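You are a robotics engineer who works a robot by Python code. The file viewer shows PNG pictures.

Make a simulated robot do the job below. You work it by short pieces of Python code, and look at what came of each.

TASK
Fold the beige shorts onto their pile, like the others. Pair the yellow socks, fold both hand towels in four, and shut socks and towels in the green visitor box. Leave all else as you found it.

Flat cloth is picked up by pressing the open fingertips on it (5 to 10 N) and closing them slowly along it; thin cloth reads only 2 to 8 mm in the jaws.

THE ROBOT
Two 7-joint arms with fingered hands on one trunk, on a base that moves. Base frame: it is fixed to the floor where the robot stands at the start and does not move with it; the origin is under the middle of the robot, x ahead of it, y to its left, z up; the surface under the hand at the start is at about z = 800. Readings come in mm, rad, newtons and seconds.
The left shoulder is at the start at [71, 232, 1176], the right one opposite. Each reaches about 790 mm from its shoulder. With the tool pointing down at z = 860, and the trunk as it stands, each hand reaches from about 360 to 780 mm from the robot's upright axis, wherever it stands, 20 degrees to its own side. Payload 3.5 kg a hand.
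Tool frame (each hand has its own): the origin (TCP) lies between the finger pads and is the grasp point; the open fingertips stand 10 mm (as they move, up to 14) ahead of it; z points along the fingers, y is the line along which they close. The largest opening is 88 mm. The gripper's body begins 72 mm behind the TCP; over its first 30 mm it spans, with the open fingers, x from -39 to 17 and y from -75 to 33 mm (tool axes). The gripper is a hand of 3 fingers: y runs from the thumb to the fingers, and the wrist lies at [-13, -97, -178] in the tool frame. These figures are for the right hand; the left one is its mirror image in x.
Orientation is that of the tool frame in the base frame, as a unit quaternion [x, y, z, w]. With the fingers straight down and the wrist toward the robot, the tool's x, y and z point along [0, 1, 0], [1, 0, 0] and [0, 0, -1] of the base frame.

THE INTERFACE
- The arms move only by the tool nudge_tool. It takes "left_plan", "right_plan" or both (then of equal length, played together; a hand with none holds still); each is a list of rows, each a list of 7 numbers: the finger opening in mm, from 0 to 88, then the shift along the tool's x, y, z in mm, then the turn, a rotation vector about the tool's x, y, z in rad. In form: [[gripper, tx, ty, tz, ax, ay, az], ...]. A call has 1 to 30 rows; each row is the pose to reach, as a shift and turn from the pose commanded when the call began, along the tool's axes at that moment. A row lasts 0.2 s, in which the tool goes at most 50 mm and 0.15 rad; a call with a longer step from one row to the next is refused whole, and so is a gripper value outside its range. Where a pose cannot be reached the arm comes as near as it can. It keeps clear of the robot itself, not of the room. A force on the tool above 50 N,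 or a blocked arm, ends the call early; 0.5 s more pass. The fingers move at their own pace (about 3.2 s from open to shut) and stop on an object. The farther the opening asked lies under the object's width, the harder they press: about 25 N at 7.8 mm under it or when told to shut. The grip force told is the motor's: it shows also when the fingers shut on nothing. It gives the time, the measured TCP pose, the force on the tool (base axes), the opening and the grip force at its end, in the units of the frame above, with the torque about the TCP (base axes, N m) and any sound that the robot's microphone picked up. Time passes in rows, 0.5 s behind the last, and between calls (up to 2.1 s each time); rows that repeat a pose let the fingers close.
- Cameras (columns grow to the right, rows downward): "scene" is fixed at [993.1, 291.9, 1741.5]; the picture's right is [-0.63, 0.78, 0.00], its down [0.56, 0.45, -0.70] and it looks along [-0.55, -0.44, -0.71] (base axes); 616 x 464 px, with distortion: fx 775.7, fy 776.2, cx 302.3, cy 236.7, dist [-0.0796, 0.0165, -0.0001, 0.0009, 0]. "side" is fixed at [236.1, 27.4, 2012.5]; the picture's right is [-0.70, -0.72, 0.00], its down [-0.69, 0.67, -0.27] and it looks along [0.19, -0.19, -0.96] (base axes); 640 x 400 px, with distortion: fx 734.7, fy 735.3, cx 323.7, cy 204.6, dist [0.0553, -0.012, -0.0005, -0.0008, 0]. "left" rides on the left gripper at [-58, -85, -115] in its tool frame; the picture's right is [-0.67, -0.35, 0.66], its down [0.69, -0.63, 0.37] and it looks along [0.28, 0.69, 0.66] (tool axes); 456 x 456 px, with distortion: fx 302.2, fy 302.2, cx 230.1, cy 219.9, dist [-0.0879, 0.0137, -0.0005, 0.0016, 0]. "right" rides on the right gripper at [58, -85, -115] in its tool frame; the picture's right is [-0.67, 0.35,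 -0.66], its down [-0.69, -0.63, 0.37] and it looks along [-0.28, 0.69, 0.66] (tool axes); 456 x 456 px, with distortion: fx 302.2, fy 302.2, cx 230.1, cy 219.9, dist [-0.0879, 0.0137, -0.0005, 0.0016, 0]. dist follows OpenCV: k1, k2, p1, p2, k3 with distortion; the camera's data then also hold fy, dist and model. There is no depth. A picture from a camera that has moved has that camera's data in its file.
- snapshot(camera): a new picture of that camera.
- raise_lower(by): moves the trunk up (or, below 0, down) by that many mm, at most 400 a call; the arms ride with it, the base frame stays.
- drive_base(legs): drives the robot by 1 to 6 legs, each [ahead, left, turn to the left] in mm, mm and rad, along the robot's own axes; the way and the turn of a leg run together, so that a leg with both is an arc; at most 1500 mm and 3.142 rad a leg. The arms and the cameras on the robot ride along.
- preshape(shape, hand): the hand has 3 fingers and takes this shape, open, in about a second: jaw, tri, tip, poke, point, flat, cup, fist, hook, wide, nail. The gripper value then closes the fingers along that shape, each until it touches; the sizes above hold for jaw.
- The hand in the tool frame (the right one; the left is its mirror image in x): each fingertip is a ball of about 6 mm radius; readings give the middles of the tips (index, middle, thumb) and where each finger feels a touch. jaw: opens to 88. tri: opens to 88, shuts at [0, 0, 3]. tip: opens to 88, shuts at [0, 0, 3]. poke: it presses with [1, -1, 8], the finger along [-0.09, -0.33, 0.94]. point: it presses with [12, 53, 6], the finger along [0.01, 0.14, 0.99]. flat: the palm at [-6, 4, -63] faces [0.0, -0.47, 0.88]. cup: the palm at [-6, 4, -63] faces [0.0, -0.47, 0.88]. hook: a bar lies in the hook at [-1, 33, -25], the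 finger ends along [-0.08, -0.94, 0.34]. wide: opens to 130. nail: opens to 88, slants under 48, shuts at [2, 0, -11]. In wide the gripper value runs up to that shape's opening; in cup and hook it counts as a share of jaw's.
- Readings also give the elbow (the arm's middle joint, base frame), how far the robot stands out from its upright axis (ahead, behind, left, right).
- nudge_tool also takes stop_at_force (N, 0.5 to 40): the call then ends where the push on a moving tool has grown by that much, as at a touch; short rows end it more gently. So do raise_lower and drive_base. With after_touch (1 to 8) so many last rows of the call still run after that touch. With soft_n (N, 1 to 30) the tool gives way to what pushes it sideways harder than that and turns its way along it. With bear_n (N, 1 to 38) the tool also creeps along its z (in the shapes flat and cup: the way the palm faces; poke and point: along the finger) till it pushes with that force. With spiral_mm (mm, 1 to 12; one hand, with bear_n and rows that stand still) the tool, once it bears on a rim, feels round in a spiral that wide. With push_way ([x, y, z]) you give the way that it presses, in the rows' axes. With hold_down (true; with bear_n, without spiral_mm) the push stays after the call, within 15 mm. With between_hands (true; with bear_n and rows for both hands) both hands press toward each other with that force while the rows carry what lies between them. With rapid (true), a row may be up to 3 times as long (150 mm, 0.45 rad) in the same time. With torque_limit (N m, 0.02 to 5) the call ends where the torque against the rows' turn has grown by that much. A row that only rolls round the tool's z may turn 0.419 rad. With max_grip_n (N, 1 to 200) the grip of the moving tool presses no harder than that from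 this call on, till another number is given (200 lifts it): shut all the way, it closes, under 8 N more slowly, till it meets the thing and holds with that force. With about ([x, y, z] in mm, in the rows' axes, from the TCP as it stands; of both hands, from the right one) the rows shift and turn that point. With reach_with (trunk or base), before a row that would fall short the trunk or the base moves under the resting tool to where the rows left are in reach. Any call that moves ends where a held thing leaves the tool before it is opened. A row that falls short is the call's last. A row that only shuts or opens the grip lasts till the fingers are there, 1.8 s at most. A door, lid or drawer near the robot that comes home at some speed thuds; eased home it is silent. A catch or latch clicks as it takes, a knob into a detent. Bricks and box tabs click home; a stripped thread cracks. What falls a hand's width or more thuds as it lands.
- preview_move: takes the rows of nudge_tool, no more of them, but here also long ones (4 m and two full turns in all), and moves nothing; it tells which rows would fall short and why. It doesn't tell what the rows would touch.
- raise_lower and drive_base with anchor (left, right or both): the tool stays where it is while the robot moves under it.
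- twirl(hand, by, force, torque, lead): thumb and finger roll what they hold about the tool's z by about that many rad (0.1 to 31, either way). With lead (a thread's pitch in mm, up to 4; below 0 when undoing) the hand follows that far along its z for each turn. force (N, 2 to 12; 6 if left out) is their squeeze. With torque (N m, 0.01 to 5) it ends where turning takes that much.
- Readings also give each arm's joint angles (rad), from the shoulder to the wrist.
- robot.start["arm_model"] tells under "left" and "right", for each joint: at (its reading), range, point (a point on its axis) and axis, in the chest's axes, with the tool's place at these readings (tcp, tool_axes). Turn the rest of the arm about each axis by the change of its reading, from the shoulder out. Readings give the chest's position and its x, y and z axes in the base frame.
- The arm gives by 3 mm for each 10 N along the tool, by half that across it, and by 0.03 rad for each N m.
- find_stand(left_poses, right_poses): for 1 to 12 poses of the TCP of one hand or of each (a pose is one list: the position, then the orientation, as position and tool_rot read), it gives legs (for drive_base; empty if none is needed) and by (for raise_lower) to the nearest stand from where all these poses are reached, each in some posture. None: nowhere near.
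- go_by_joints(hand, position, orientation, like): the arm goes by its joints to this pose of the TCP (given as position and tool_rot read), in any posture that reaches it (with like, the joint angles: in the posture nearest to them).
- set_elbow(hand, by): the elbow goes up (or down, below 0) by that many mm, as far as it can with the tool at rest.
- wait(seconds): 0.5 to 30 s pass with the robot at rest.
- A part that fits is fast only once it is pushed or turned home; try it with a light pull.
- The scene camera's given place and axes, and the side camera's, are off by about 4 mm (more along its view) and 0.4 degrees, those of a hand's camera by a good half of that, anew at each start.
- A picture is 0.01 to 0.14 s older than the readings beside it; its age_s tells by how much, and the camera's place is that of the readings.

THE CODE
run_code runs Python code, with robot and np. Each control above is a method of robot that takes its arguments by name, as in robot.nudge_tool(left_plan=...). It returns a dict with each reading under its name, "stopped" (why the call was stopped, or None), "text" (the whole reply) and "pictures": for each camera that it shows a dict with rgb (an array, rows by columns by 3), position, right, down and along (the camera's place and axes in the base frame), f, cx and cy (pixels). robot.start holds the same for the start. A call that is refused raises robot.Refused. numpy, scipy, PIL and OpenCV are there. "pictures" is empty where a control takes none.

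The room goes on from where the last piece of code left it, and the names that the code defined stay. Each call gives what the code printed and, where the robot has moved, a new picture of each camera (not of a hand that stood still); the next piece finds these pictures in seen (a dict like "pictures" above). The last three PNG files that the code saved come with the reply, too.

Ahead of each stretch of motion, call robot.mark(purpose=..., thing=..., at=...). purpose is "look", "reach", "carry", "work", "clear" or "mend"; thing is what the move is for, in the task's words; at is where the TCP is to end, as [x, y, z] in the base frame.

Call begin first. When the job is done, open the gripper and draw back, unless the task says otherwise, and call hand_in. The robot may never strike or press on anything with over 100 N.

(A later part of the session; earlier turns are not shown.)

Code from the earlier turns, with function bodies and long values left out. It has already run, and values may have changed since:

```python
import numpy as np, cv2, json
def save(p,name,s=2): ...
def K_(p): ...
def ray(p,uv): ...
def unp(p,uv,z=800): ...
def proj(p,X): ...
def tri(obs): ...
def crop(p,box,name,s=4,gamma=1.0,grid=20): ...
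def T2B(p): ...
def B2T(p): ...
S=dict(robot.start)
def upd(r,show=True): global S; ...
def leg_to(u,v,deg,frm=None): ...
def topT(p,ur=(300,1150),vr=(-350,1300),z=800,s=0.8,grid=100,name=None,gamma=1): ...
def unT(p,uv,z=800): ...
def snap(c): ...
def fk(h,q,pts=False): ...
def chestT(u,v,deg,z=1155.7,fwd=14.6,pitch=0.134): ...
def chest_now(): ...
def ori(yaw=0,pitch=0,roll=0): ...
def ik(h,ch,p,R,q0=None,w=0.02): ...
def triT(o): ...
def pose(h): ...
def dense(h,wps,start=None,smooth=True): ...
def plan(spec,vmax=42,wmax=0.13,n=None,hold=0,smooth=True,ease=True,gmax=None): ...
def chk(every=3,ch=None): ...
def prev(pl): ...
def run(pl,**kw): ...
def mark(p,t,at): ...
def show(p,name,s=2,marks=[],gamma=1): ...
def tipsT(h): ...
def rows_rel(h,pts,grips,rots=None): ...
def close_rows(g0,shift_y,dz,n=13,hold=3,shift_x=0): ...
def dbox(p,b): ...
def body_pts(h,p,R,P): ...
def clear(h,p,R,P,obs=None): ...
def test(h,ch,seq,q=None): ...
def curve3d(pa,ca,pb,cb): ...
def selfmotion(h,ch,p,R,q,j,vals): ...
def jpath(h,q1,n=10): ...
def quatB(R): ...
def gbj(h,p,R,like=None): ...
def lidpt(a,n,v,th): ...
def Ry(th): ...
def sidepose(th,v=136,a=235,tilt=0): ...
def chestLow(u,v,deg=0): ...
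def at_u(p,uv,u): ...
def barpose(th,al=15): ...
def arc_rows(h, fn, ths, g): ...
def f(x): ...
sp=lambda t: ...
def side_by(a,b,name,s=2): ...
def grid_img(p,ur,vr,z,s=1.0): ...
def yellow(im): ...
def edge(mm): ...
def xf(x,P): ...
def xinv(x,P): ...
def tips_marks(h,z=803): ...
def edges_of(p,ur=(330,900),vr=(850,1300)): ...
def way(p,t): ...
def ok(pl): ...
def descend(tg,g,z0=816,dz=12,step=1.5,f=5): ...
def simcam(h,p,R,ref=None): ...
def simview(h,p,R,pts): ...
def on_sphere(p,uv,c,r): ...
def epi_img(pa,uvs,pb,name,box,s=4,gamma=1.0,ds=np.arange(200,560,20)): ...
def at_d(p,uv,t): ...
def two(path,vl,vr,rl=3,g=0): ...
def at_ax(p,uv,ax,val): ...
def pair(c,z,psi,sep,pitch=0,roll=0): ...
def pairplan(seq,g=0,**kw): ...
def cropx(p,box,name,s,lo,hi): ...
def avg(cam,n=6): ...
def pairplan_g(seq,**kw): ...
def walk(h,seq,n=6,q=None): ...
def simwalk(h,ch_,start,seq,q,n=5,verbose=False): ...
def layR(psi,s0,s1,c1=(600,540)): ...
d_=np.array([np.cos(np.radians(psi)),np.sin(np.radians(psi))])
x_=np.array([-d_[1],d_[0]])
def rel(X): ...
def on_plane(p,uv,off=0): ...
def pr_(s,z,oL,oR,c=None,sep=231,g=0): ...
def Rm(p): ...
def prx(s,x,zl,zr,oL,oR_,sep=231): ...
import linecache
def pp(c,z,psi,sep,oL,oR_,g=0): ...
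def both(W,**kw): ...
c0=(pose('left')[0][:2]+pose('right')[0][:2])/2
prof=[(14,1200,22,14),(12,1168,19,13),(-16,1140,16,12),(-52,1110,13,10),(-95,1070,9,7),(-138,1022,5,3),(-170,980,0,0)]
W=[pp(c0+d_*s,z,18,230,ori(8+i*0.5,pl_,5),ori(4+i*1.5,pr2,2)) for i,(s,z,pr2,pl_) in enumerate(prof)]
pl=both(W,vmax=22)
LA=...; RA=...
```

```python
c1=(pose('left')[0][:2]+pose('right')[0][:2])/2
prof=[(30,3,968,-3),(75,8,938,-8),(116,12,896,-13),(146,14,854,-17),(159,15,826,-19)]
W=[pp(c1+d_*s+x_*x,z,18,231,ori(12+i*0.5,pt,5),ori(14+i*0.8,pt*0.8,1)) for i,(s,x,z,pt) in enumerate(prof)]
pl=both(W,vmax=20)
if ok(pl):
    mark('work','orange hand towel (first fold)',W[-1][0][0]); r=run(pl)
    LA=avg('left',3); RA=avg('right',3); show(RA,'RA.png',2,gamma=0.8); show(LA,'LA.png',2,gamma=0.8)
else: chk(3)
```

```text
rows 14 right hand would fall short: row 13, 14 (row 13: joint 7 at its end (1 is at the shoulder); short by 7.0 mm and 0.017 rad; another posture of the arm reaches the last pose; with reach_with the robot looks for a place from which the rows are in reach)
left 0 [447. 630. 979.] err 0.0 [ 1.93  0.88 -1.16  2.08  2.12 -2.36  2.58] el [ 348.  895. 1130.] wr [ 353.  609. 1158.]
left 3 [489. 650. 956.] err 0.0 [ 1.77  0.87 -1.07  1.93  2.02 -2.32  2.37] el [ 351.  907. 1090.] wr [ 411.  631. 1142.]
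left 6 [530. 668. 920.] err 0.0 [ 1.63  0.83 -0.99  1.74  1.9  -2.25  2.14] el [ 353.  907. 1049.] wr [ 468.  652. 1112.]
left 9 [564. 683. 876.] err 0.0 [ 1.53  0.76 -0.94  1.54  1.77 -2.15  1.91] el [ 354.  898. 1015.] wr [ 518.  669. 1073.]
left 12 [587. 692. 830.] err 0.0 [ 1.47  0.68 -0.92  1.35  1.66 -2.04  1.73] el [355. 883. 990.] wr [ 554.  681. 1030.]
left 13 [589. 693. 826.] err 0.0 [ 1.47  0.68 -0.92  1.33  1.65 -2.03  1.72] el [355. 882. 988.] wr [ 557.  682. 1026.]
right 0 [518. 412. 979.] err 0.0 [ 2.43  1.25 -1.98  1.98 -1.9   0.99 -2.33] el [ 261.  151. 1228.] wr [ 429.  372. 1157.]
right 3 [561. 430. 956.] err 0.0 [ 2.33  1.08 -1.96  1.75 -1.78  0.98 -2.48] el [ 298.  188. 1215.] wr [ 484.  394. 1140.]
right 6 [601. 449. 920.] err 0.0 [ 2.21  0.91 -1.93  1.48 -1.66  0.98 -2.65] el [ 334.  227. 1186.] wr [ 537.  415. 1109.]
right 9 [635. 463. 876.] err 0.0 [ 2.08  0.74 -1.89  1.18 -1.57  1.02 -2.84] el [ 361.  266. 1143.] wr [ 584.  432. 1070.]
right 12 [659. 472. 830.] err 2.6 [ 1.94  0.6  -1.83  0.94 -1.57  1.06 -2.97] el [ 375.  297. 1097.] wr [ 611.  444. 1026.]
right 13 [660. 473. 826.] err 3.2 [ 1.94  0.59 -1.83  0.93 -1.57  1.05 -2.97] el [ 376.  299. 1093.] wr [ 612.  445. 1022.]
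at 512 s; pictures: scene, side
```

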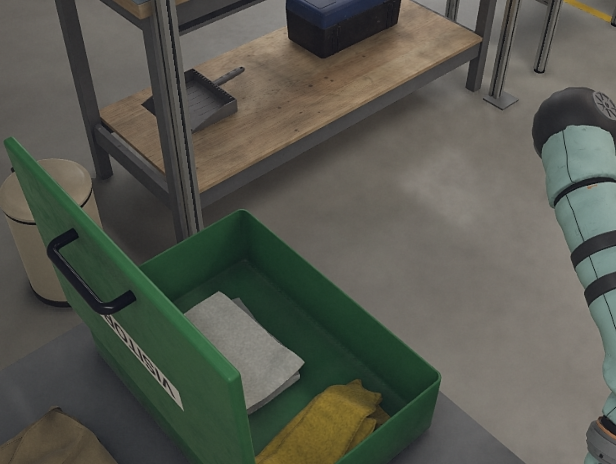

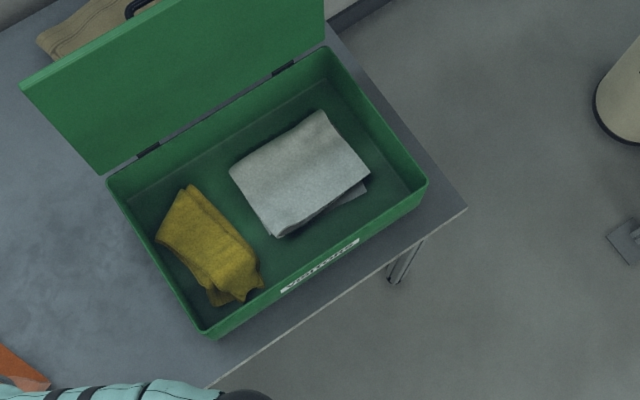

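```python
W=[pp(c1+d_*s+x_*x,z,18,231,ori(12+i*0.5,pt,5),ori(11-i*1.8,pt*0.75,1)) for i,(s,x,z,pt) in enumerate(prof)]
pl=both(W,vmax=20)
if ok(pl):
    mark('work','orange hand towel (first fold)',W[-1][0][0]); r=run(pl)
    LA=avg('left',3); RA=avg('right',3); show(RA,'RA.png',2,gamma=0.8); show(LA,'LA.png',2,gamma=0.8)
else: chk(3)
```

```text
rows 14 every row is in reach
t 515.1 stopped None
  left T [589.1 694.4 825.5] F [-0.  -0.3  0. ] w 2.5 g 25.2 elb [352. 884. 985.]
  right T [662.2 473.5 826.5] F [-1.   0.8  1.5] w 0.7 g 25.8 elb [ 373.  306. 1104.]
  base T [-40.  554.5] 0.2 trunk [-134.0, 321.0] chest [  16.  556. 1049.] pitch -0.2716
   ["left joints allow a turn about the tool's z of: [1.745, -1.222]", "right joints allow a turn about the tool's z of: [0.698, -0.175]"]
at 516 s; pictures: scene, right, left, side, RA.png, LA.png
```

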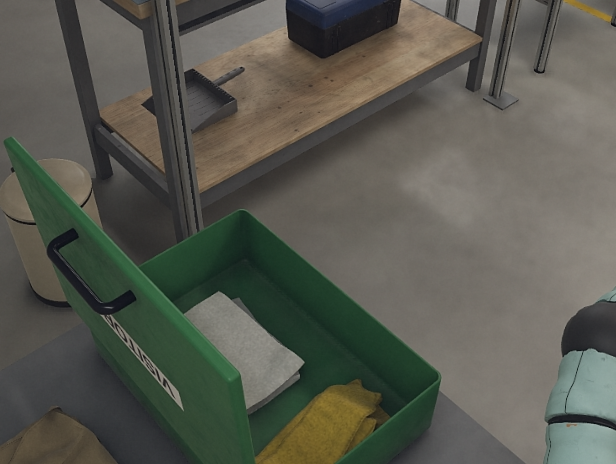

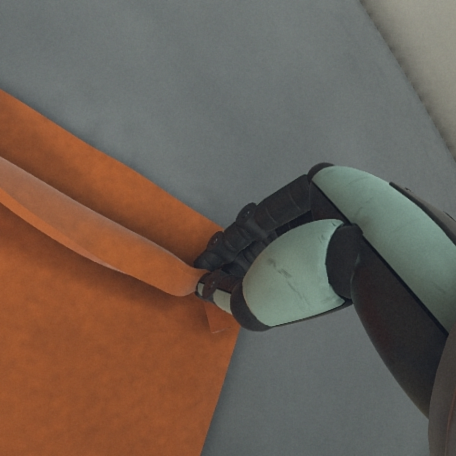

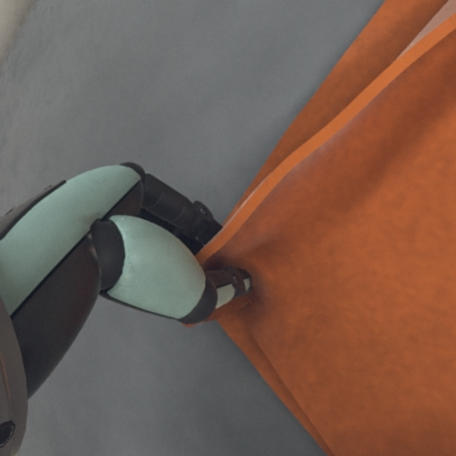

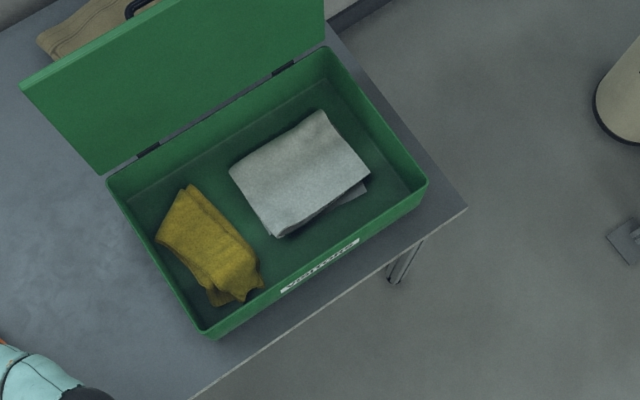

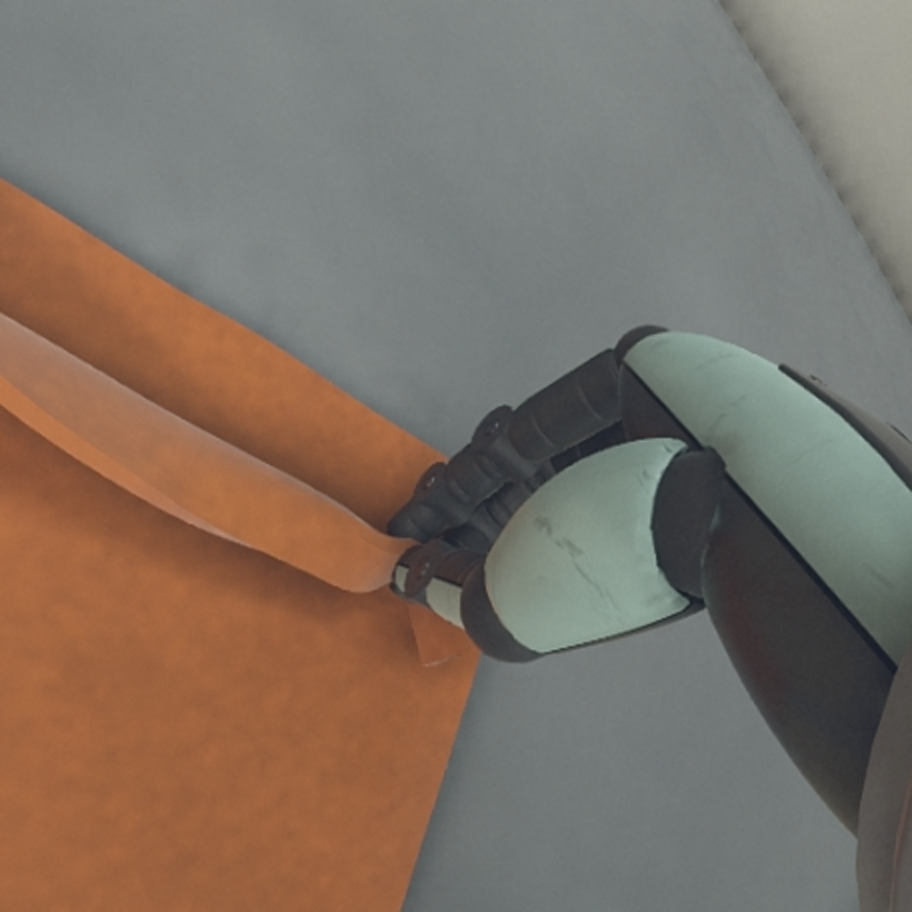

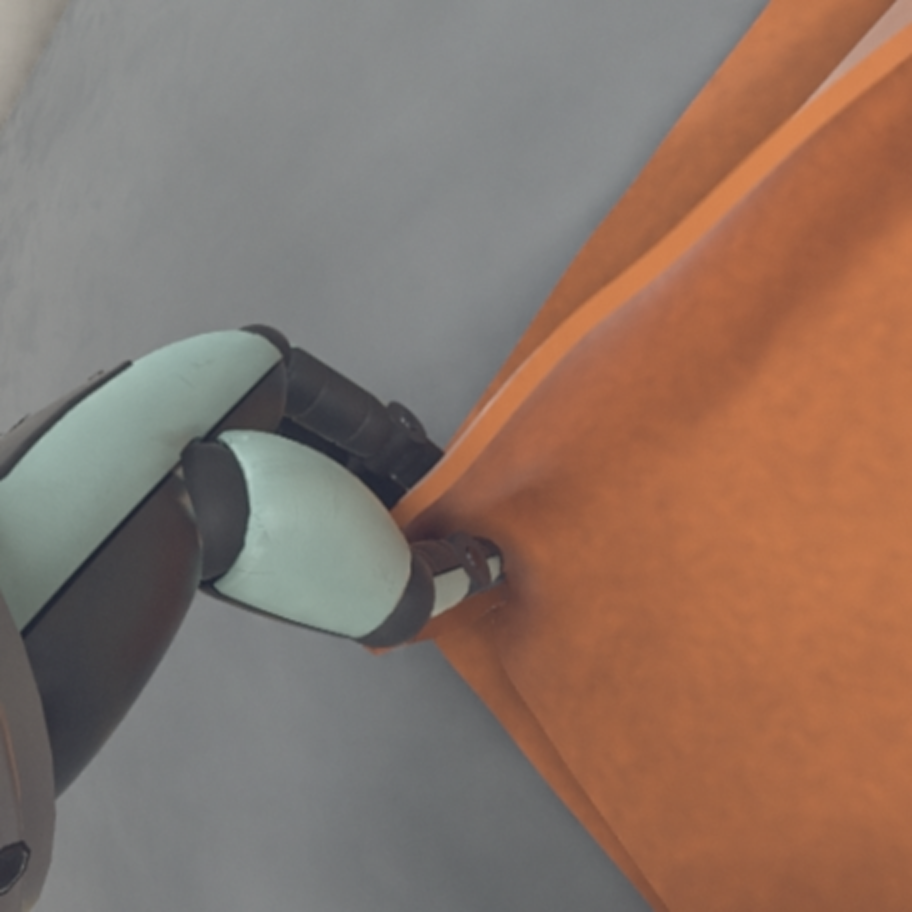

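```python
pr=pose('right')[0]
for px,z in [((222,227),804),((110,155),804),((0,90),804),((238,330),808),((202,455),808)]:
    X=unT(RA,px,z); print('R',px,X.round(),rel(X))
for px,z in [((385,0),804),((295,120),804),((228,218),804),((218,322),804),((325,455),804),((250,332),810),((330,452),810)]:
    X=unT(LA,px,z); print('L',px,X.round(),rel(X))
print(rel(pose('left')[0]))
```

```text
R (222, 227) [698. 481. 804.] [ 37.  -4. 804.]
R (110, 155) [676. 556. 804.] [ 38.  74. 804.]
R (0, 90) [656. 611. 804.] [ 37. 133. 804.]
R (238, 330) [657. 435. 808.] [-17. -35. 808.]
R (202, 455) [594. 412. 808.] [-83. -37. 808.]
L (385, 0) [676. 564. 804.] [ 42.  82. 804.]
L (295, 120) [654. 634. 804.] [ 42. 156. 804.]
L (228, 218) [629. 699. 804.] [ 38. 224. 804.]
L (218, 322) [577. 735. 804.] [ -0. 276. 804.]
L (325, 455) [494. 705. 804.] [-88. 273. 804.]
L (250, 332) [563. 713. 810.] [-20. 258. 810.]
L (330, 452) [498. 699. 810.] [-87. 265. 810.]
[ -1. 233. 826.]
at 516 s; pictures: none, as the robot has not moved
```

```python
c2=(pose('left')[0][:2]+pose('right')[0][:2])/2
st=[(2,13,824,-19,-14,0),(3,13,824,-19,-14,16),(12,13,825,-18,-12,32),(40,13,832,-13,-6,40),(52,13,870,-8,-2,48),(30,13,930,-5,-2,56)]
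W=[pp(c2+d_*s+x_*x,z,18,232,ori(14,a,5),ori(3,b,1),g) for s,x,z,a,b,g in st]
pl=both(W,vmax=20,gmax=6)
if ok(pl):
    mark('clear','orange hand towel (first fold)',W[-1][0][0]); r=run(pl)
    LA=avg('left',3); RA=avg('right',3); show(RA,'RA.png',2,gamma=0.8); show(LA,'LA.png',2,gamma=0.8)
else: chk(3)
```

```text
rows 15 every row is in reach
t 520.0 stopped None
  left T [614.4 715.1 929.9] F [ 0.6 -1.4 -1. ] w 57.2 g 0.1 elb [ 353.  901. 1033.]
  right T [685.  494.9 930.3] F [1.8 1.  1.7] w 58.4 g 0.2 elb [ 360.  308. 1161.]
  base T [-40.  554.5] 0.2 trunk [-134.0, 321.0] chest [  16.  556. 1049.] pitch -0.2717
   ["left joints allow a turn about the tool's z of: [1.92, -1.396]", "right joints allow a turn about the tool's z of: [0.873, -0.175]"]
at 520 s; pictures: scene, right, left, side, RA.png, LA.png
```

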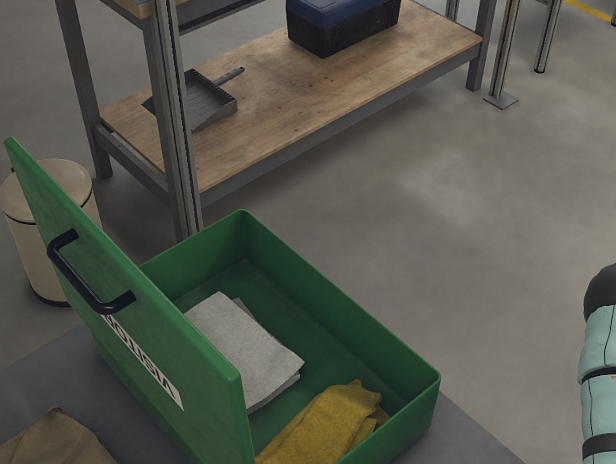

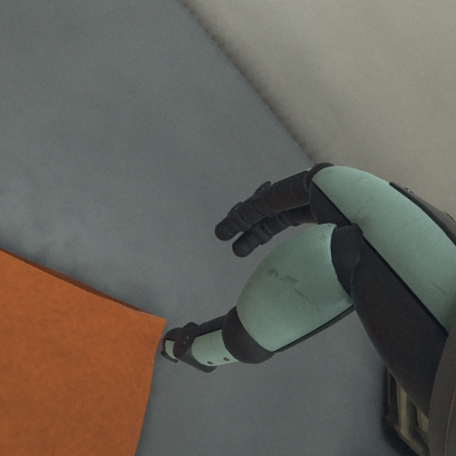

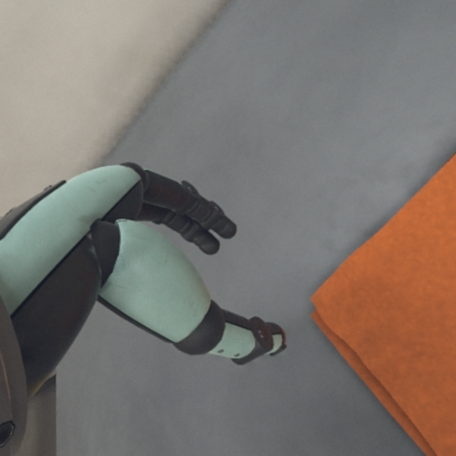

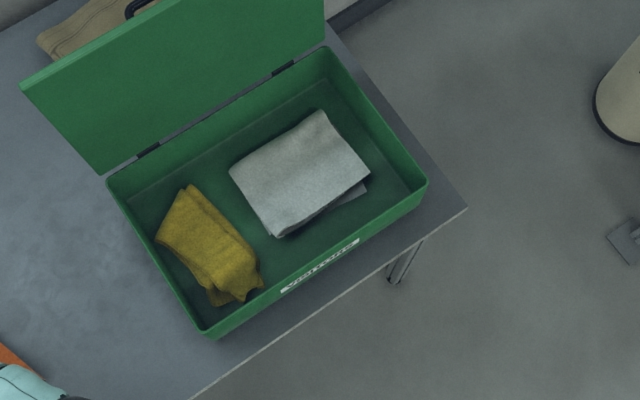

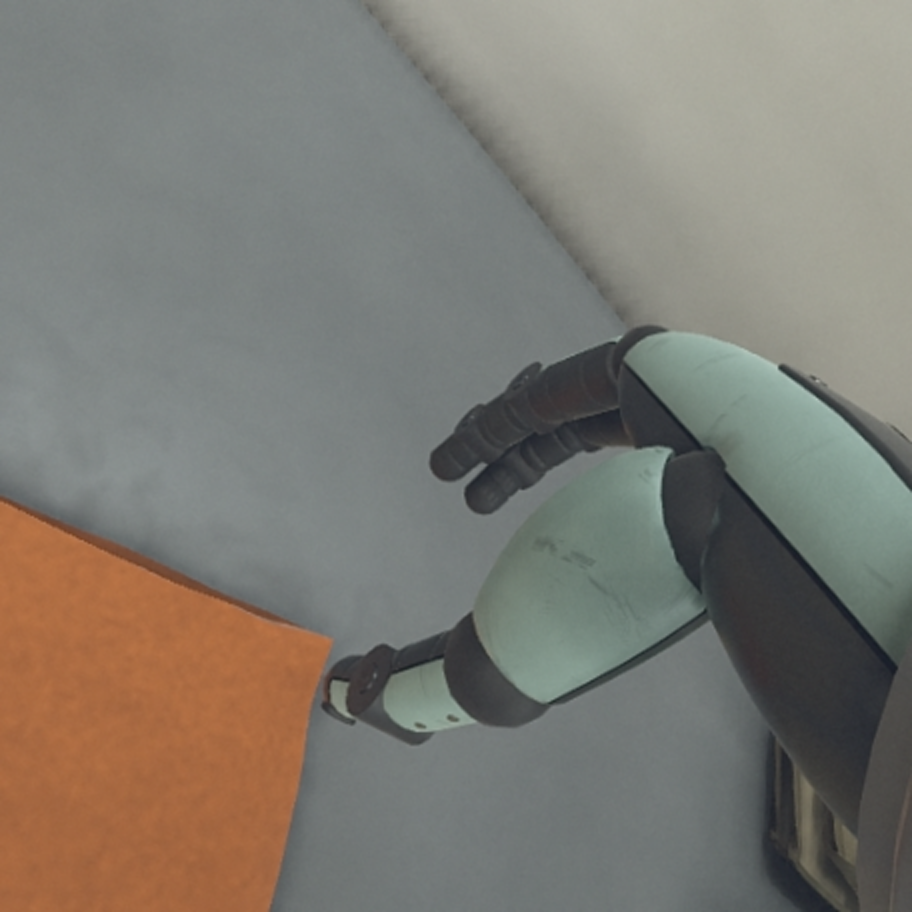

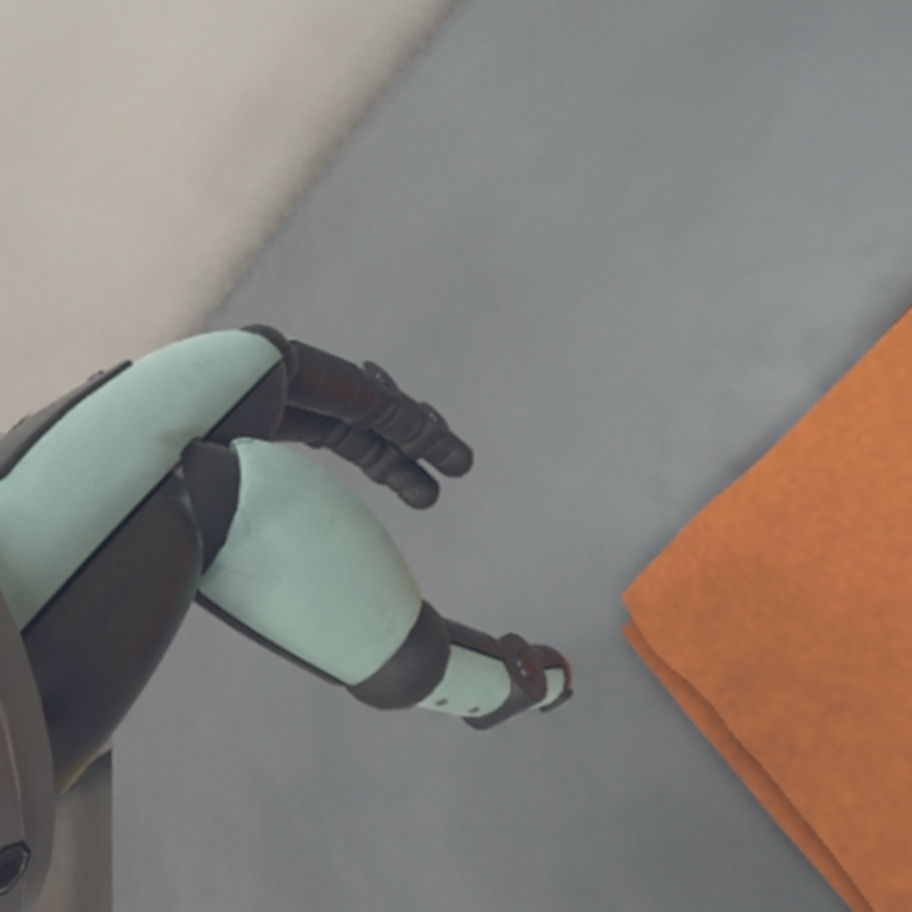

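```python
for px,z in [((166,319),810),((0,248),810),((135,455),810)]:
    X=unT(RA,px,z); print('R',px,X.round(),rel(X))
for px,z in [((311,299),810),((311,315),804),((455,155),810),((425,455),804),((437,455),810)]:
    X=unT(LA,px,z); print('L',px,X.round(),rel(X))
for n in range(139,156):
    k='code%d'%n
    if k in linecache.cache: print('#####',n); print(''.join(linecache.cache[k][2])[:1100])
```

```text
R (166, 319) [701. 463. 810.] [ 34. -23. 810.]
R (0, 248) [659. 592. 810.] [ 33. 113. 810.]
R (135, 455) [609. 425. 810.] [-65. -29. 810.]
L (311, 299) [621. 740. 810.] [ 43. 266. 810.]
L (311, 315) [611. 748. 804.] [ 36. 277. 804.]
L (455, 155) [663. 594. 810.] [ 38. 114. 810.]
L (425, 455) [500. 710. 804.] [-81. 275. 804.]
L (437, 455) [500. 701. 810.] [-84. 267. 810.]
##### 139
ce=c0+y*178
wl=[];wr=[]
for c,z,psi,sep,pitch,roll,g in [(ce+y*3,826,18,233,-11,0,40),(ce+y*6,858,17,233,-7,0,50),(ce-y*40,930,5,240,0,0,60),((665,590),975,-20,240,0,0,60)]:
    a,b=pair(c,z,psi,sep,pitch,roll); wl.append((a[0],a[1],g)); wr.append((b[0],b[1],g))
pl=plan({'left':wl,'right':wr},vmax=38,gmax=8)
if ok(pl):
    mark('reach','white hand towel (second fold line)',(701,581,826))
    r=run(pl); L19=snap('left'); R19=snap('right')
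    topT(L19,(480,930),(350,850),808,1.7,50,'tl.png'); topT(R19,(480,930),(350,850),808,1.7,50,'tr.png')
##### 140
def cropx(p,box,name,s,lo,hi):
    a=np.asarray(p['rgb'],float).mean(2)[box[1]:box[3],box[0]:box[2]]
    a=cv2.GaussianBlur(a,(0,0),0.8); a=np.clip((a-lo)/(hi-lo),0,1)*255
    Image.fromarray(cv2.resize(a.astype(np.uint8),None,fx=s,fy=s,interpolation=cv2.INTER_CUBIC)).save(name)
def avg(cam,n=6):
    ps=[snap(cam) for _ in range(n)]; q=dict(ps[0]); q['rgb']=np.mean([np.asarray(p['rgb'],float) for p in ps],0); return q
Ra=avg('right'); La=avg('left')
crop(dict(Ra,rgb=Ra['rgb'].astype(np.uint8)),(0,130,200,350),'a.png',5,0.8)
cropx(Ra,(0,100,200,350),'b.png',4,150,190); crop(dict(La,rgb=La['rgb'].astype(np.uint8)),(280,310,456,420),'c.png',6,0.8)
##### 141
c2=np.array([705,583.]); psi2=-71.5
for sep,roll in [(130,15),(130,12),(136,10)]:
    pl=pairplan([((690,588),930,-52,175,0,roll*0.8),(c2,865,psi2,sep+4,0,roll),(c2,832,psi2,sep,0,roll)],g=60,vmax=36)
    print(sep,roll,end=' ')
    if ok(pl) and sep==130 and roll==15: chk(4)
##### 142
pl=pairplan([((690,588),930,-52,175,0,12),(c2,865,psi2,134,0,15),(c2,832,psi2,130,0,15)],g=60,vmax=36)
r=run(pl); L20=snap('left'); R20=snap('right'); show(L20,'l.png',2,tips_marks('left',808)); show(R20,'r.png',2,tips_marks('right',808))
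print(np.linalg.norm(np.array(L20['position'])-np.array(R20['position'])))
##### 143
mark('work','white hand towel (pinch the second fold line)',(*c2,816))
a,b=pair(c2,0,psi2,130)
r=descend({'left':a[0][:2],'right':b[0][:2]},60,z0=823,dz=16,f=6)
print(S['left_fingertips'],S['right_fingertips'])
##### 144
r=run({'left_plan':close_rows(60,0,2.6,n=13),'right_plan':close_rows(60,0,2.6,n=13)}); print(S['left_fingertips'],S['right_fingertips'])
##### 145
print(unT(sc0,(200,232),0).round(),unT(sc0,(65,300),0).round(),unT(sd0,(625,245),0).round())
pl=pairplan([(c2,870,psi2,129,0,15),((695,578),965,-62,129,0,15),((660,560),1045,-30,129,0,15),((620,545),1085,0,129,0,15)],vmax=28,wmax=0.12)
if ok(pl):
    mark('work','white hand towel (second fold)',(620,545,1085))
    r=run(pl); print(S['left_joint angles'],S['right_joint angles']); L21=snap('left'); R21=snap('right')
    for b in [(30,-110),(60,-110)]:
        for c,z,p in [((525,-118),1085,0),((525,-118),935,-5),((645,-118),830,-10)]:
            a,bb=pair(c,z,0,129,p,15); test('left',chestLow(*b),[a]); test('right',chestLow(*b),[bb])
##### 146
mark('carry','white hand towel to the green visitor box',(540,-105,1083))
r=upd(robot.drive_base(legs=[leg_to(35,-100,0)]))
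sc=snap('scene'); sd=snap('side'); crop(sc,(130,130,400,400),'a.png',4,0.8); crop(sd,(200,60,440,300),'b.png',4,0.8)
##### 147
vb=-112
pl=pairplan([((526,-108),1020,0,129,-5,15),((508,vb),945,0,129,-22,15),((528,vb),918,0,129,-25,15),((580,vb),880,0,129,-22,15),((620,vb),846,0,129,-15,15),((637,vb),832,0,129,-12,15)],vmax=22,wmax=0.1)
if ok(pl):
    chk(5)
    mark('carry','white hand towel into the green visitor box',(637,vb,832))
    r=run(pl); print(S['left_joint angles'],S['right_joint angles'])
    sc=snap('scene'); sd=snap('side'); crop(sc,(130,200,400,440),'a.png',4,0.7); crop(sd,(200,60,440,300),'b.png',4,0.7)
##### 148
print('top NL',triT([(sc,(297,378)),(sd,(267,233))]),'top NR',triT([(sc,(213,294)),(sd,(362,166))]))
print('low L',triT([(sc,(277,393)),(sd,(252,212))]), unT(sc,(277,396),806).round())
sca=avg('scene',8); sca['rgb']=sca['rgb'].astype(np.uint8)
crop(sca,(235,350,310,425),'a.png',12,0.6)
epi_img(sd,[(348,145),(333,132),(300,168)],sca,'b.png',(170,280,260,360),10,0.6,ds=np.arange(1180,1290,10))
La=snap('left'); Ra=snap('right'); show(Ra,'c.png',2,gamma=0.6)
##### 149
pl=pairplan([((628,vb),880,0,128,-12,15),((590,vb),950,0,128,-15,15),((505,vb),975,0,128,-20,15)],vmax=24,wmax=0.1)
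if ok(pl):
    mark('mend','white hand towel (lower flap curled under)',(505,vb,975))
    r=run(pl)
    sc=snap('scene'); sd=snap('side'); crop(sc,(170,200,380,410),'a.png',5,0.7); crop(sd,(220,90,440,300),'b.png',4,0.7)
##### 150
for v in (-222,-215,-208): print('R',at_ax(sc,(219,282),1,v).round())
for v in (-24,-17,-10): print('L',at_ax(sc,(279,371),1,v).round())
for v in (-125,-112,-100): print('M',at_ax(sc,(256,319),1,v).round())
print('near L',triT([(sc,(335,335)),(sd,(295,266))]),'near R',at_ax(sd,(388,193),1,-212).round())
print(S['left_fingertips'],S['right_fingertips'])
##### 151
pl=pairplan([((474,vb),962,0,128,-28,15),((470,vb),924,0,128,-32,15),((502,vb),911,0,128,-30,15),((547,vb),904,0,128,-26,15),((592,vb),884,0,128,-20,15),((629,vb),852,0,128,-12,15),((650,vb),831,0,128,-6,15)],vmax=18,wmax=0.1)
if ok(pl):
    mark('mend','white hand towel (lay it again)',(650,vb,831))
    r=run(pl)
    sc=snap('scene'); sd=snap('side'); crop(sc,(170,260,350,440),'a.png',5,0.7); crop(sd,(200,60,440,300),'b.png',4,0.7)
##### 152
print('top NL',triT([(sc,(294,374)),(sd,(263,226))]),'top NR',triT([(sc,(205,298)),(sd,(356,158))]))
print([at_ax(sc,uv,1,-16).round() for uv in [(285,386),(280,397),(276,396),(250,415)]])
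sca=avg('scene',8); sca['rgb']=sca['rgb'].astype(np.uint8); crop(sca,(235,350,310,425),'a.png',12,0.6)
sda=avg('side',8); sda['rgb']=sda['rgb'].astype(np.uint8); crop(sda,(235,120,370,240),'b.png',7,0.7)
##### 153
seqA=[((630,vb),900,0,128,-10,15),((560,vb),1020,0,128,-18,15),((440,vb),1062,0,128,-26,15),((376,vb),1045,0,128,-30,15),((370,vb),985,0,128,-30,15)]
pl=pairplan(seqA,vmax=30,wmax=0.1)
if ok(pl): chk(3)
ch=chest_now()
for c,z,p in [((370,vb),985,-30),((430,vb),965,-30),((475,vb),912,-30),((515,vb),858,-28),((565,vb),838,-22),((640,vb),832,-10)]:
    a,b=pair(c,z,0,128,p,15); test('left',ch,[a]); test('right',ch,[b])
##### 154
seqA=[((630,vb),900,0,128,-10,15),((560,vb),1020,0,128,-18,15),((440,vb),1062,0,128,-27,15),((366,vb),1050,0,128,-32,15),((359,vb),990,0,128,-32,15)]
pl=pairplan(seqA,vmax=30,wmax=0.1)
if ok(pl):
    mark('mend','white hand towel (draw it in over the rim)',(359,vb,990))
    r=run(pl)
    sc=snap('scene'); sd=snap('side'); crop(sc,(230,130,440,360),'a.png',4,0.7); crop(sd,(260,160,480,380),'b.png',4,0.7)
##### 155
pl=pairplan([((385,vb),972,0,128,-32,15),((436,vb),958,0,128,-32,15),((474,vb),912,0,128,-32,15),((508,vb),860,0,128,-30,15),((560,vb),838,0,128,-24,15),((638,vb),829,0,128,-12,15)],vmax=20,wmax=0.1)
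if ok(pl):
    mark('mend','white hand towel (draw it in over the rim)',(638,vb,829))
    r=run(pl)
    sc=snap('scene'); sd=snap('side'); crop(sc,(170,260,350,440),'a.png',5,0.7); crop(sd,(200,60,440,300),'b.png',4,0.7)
at 520 s; pictures: none, as the robot has not moved
```

```python
pr0=pr.copy()
c2=pr0[:2]-63*d_+122*x_; psi2=-72; print(c2)
pl=pairplan([((600,590),965,-8,236,0,0),((560,578),965,-32,215,0,5),((553,574),930,-52,175,0,12)],g=60,vmax=36)
if ok(pl):
    mark('reach','orange hand towel (second fold line)',(*c2,832)); r=run(pl)
    LA=avg('left',3); RA=avg('right',3)
    topT(LA,(350,800),(330,830),808,1.7,50,'tl.png',0.85); topT(RA,(350,800),(330,830),808,1.7,50,'tr.png',0.85)
else: chk(3)
```

```text
[564.54875478 570.07726345]
rows 12 every row is in reach
t 523.6 stopped None
  left T [622.  628.1 928.9] F [-0.3 -0.4 -0.4] w 61.6 g 0.0 elb [361. 857. 994.]
  right T [485.2 520.9 928.8] F [-0.9  0.3  2.4] w 62.7 g 0.1 elb [ 305.  340. 1261.]
  base T [-40.  554.5] 0.2 trunk [-134.0, 321.0] chest [  15.  556. 1049.] pitch -0.2709
   ["left joints allow a turn about the tool's z of: [0.524, -2.094]", "right joints allow a turn about the tool's z of: [4.363, -4.887]"]
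Traceback (most recent call last):
  File "code228", line 7, in <module>
    topT(LA,(350,800),(330,830),808,1.7,50,'tl.png',0.85); topT(RA,(350,800),(330,830),808,1.7,50,'tr.png',0.85)
    ~~~~^^^^^^^^^^^^^^^^^^^^^^^^^^^^^^^^^^^^^^^^^^^^^^^^^
  File "code5", line 30, in topT
    return top(q,ur,vr,z,s,grid,name)
TypeError: 'tuple' object is not callable
at 524 s; pictures: scene, right, left, side
```

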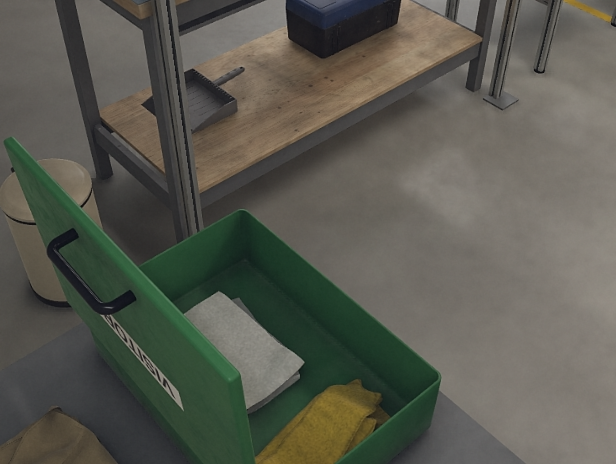

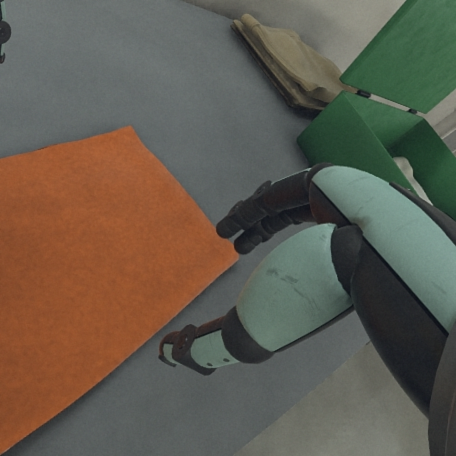

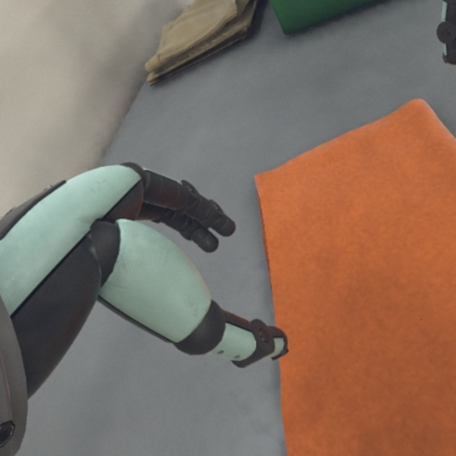

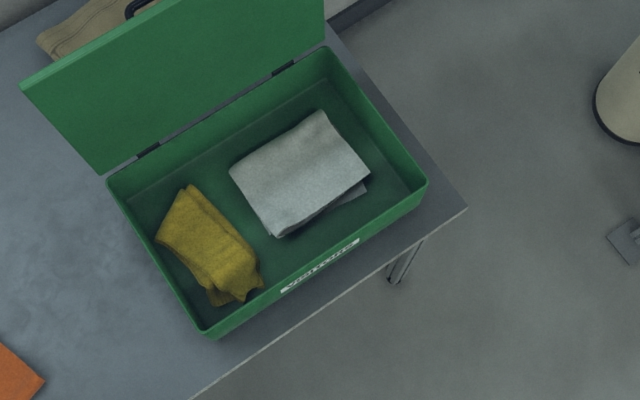

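```python
import ast
def restore(name):
    best=None
    for k in list(linecache.cache.keys()):
        if str(k).startswith('code') and k[4:].isdigit():
            src=''.join(linecache.cache[k][2])
            if 'def %s('%name in src:
                for node in ast.parse(src).body:
                    if isinstance(node,ast.FunctionDef) and node.name==name and (best is None or int(k[4:])>best[0]): best=(int(k[4:]),ast.get_source_segment(src,node))
    exec(best[1],globals()); return best[0]
print(restore('top'))
names=set()
for k in list(linecache.cache.keys()):
    if str(k).startswith('code') and k[4:].isdigit():
        try:
            for node in ast.parse(''.join(linecache.cache[k][2])).body:
                if isinstance(node,ast.FunctionDef): names.add(node.name)
        except Exception: pass
print('clobbered:',[n for n in names if not callable(globals().get(n))])
pr=pr0
for px,z in [((131,126),810),((239,257),810),((120,365),810),((0,455),810),((0,158),810)]:
    X=unT(RA,px,z); print('R',px,X.round(),rel(X))
for px,z in [((255,176),810),((420,99),812),((285,455),810),((455,138),812)]:
    X=unT(LA,px,z); print('L',px,X.round(),rel(X))
```

```text
2
clobbered: []
R (131, 126) [709. 462. 810.] [ 41. -25. 810.]
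R (239, 257) [524. 398. 810.] [-155.  -29.  810.]
R (120, 365) [469. 548. 810.] [-161.  130.  810.]
R (0, 455) [447. 628. 810.] [-157.  214.  810.]
R (0, 158) [663. 596. 810.] [ 39. 117. 810.]
L (255, 176) [708. 457. 810.] [ 39. -30. 810.]
L (420, 99) [530. 394. 812.] [-150.  -34.  812.]
L (285, 455) [632. 717. 810.] [ 47. 240. 810.]
L (455, 138) [508. 454. 812.] [-153.   30.  812.]
at 524 s; pictures: none, as the robot has not moved
```

```python
c2=pr0[:2]-61*d_+122*x_
pl=pairplan([(c2,865,psi2,136,0,15),(c2,832,psi2,132,0,15)],g=60,vmax=30)
if ok(pl):
    r=run(pl); LA=snap('left'); RA=snap('right'); show(LA,'l.png',2,tips_marks('left',808)); show(RA,'r.png',2,tips_marks('right',808))
    print(np.linalg.norm(np.array(LA['position'])-np.array(RA['position'])))
else: chk(2)
```

```text
rows 6 every row is in reach
t 525.3 stopped None
  left T [632.9 589.9 832.1] F [ 0.8 -0.4 -1. ] w 61.6 g 0.0 elb [ 371.  748. 1024.]
  right T [502.4 550.3 831.9] F [-0.9 -0.4  1. ] w 62.7 g 0.1 elb [ 340.  409. 1180.]
  base T [-40.1 554.5] 0.2 trunk [-134.0, 321.0] chest [  16.  556. 1048.] pitch -0.2722
   ["left joints allow a turn about the tool's z of: [0.0, -1.222]", "right joints allow a turn about the tool's z of: [3.491, -1.396]"]
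82.56954644419456
at 525 s; pictures: scene, right, left, side, l.png, r.png
```

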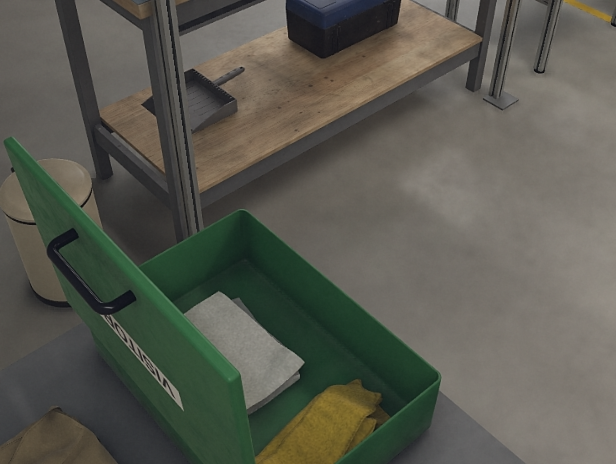

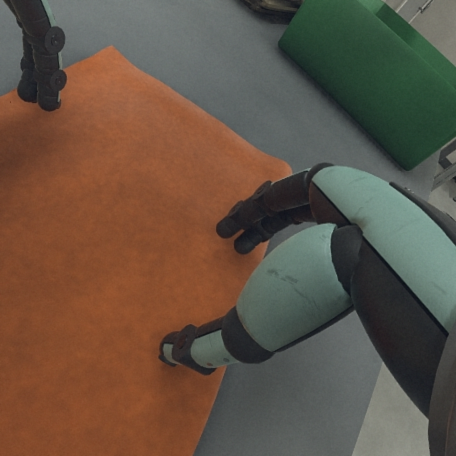

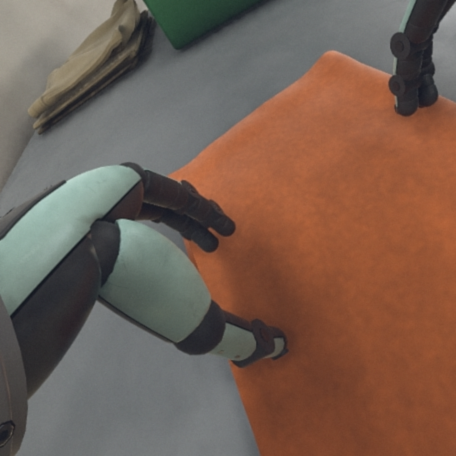

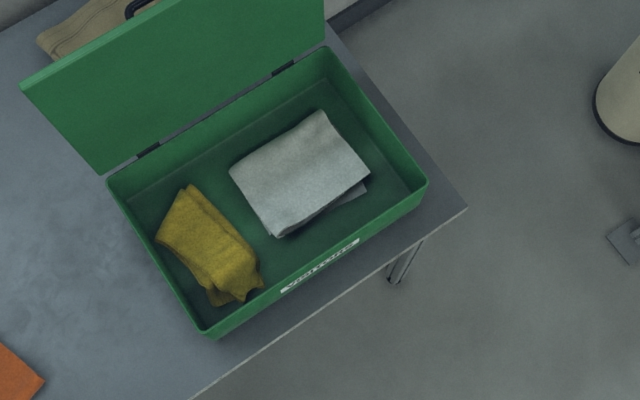

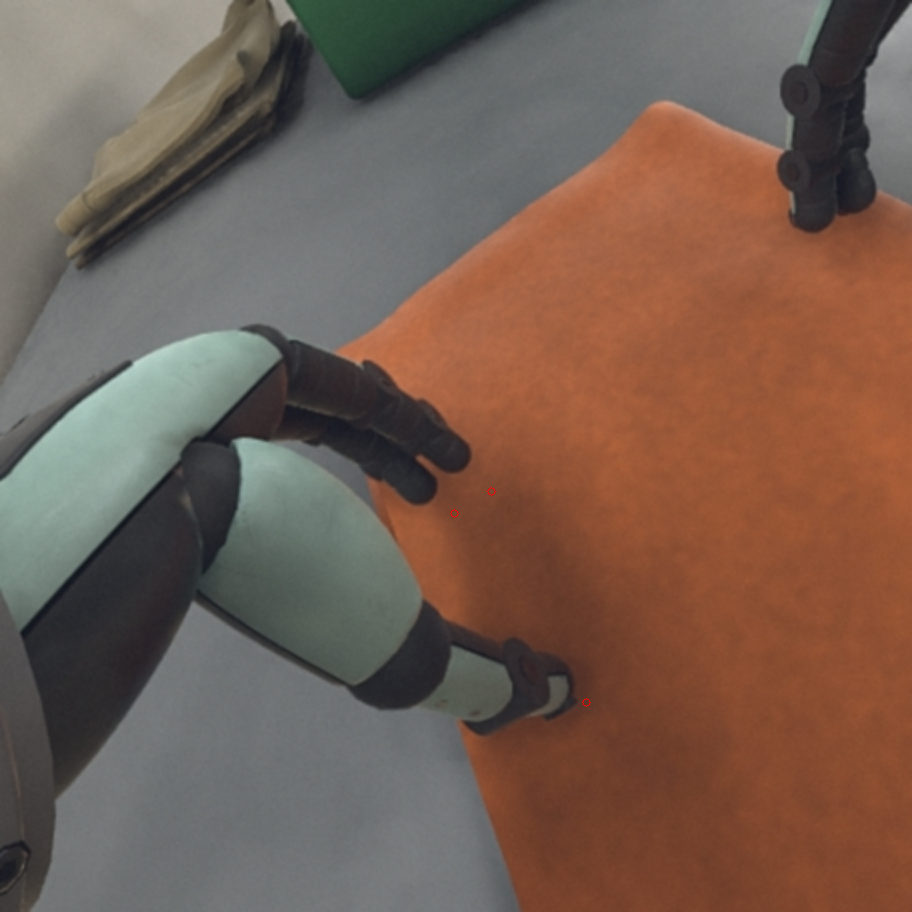

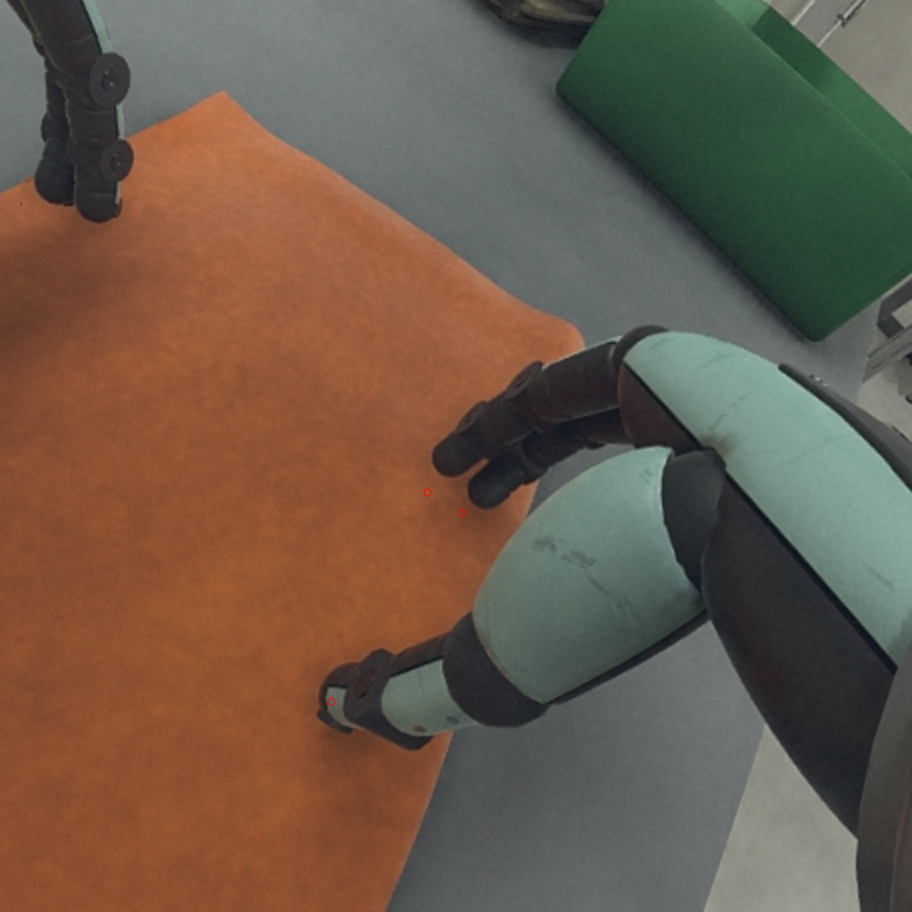

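```python
mark('work','orange hand towel (pinch the second fold line)',(*c2,816))
a,b=pair(c2,0,psi2,132)
r=descend({'left':a[0][:2],'right':b[0][:2]},60,z0=823,dz=16,f=6)
print(S['left_fingertips'],S['right_fingertips'])
if r['stopped'] and max(pose('right')[0][2],pose('left')[0][2])<818.5:
    r=run({'left_plan':close_rows(60,0,2.6,n=13),'right_plan':close_rows(60,0,2.6,n=13)}); print(S['left_fingertips'],S['right_fingertips'])
```

```text
t 527.8 stopped stopped in row 10 (left hand): the force on the tool changed by as much as was asked; the commanded pose now lies on the row's line, as far along as the tool got
  left T [628.3 591.5 817.7] F [0.8 0.3 2.5] w 61.7 g 0.0 elb [368. 764. 998.]
  right T [504.4 550.2 817. ] F [-0.8  0.3  3.4] w 36.8 g 5.3 elb [ 344.  412. 1169.]
  base T [-40.  554.5] 0.2 trunk [-134.0, 320.0] chest [  15.  556. 1049.] pitch -0.2711
   ["left joints allow a turn about the tool's z of: [0.0, -1.222]", "right joints allow a turn about the tool's z of: [3.491, -1.396]", "stopped in row 10 (left hand): the force on the tool changed by as much as was asked; the commanded pose now lies on the row's line, as far along as the tool got"]
[[-5.0, 35.9, 3.5], [9.5, 36.6, 3.2], [0.3, -36.7, 3.0]] [[4.5, 23.2, 3.2], [-8.1, 24.4, 2.5], [0.9, -22.3, 2.0]]
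t 535.5 stopped None
  left T [627.2 590.8 816.3] F [-0.  -0.9  3.8] w 7.0 g 25.2 elb [368. 765. 996.]
  right T [503.8 550.2 815.9] F [-0.   0.2  5.6] w 9.0 g 24.9 elb [ 344.  412. 1168.]
  base T [-40.  554.5] 0.2 trunk [-134.0, 320.0] chest [  14.  556. 1049.] pitch -0.2704
   ['left_mean force: [0.37, -0.98, 4.15]', 'right_mean force: [0.45, 0.37, 5.85]', "left joints allow a turn about the tool's z of: [0.0, -1.047]", "right joints allow a turn about the tool's z of: [3.491, -1.396]"]
[[-9.3, 8.9, 2.9], [9.2, 8.2, 2.2], [-5.0, -5.5, 1.2]] [[11.8, 8.1, 1.3], [-8.8, 10.0, 2.2], [4.4, -8.7, 1.6]]
at 536 s; pictures: scene, right, left, side
```

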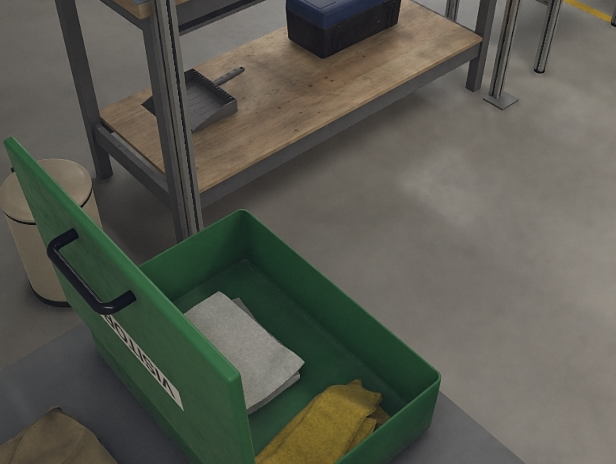

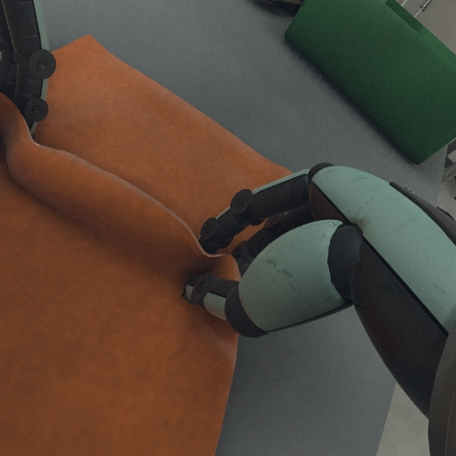

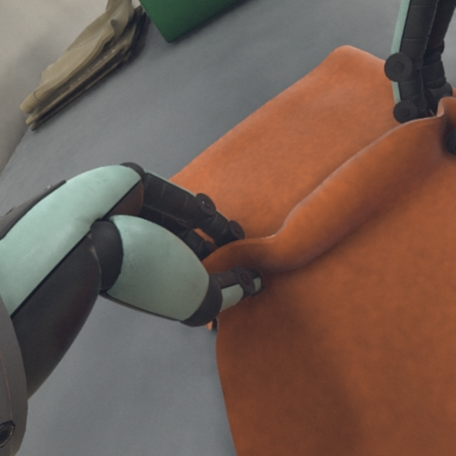

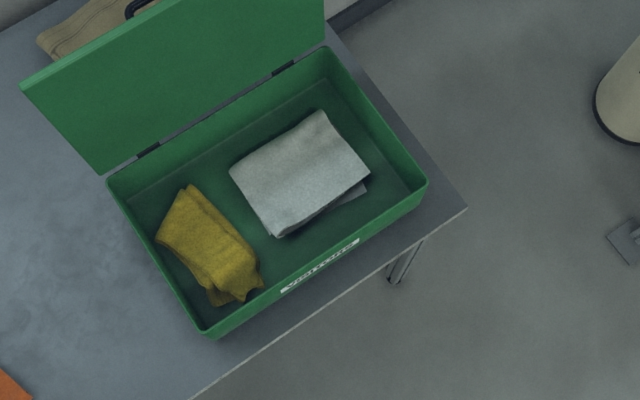

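```python
pl=pairplan([(c2,850,psi2,130,0,15),(c2,885,psi2,130,0,15)],vmax=16)
if ok(pl):
    mark('work','orange hand towel (second fold)',(*c2,885)); r=run(pl)
    LA=avg('left',3); RA=avg('right',3); show(LA,'l.png',2,gamma=0.8); show(RA,'r.png',2,gamma=0.8)
```

```text
rows 7 every row is in reach
t 537.5 stopped None
  left T [629.2 591.6 883.2] F [ 0.7 -1.  -0.8] w 4.8 g 25.3 elb [ 373.  769. 1024.]
  right T [505.5 551.2 883.2] F [ 0.4  0.3 -1.6] w 6.2 g 24.7 elb [ 327.  400. 1213.]
  base T [-40.  554.5] 0.2 trunk [-134.0, 320.0] chest [  16.  556. 1049.] pitch -0.2718
   ["left joints allow a turn about the tool's z of: [0.0, -1.047]", "right joints allow a turn about the tool's z of: [3.491, -4.712]"]
at 538 s; pictures: scene, right, left, side, l.png, r.png
```

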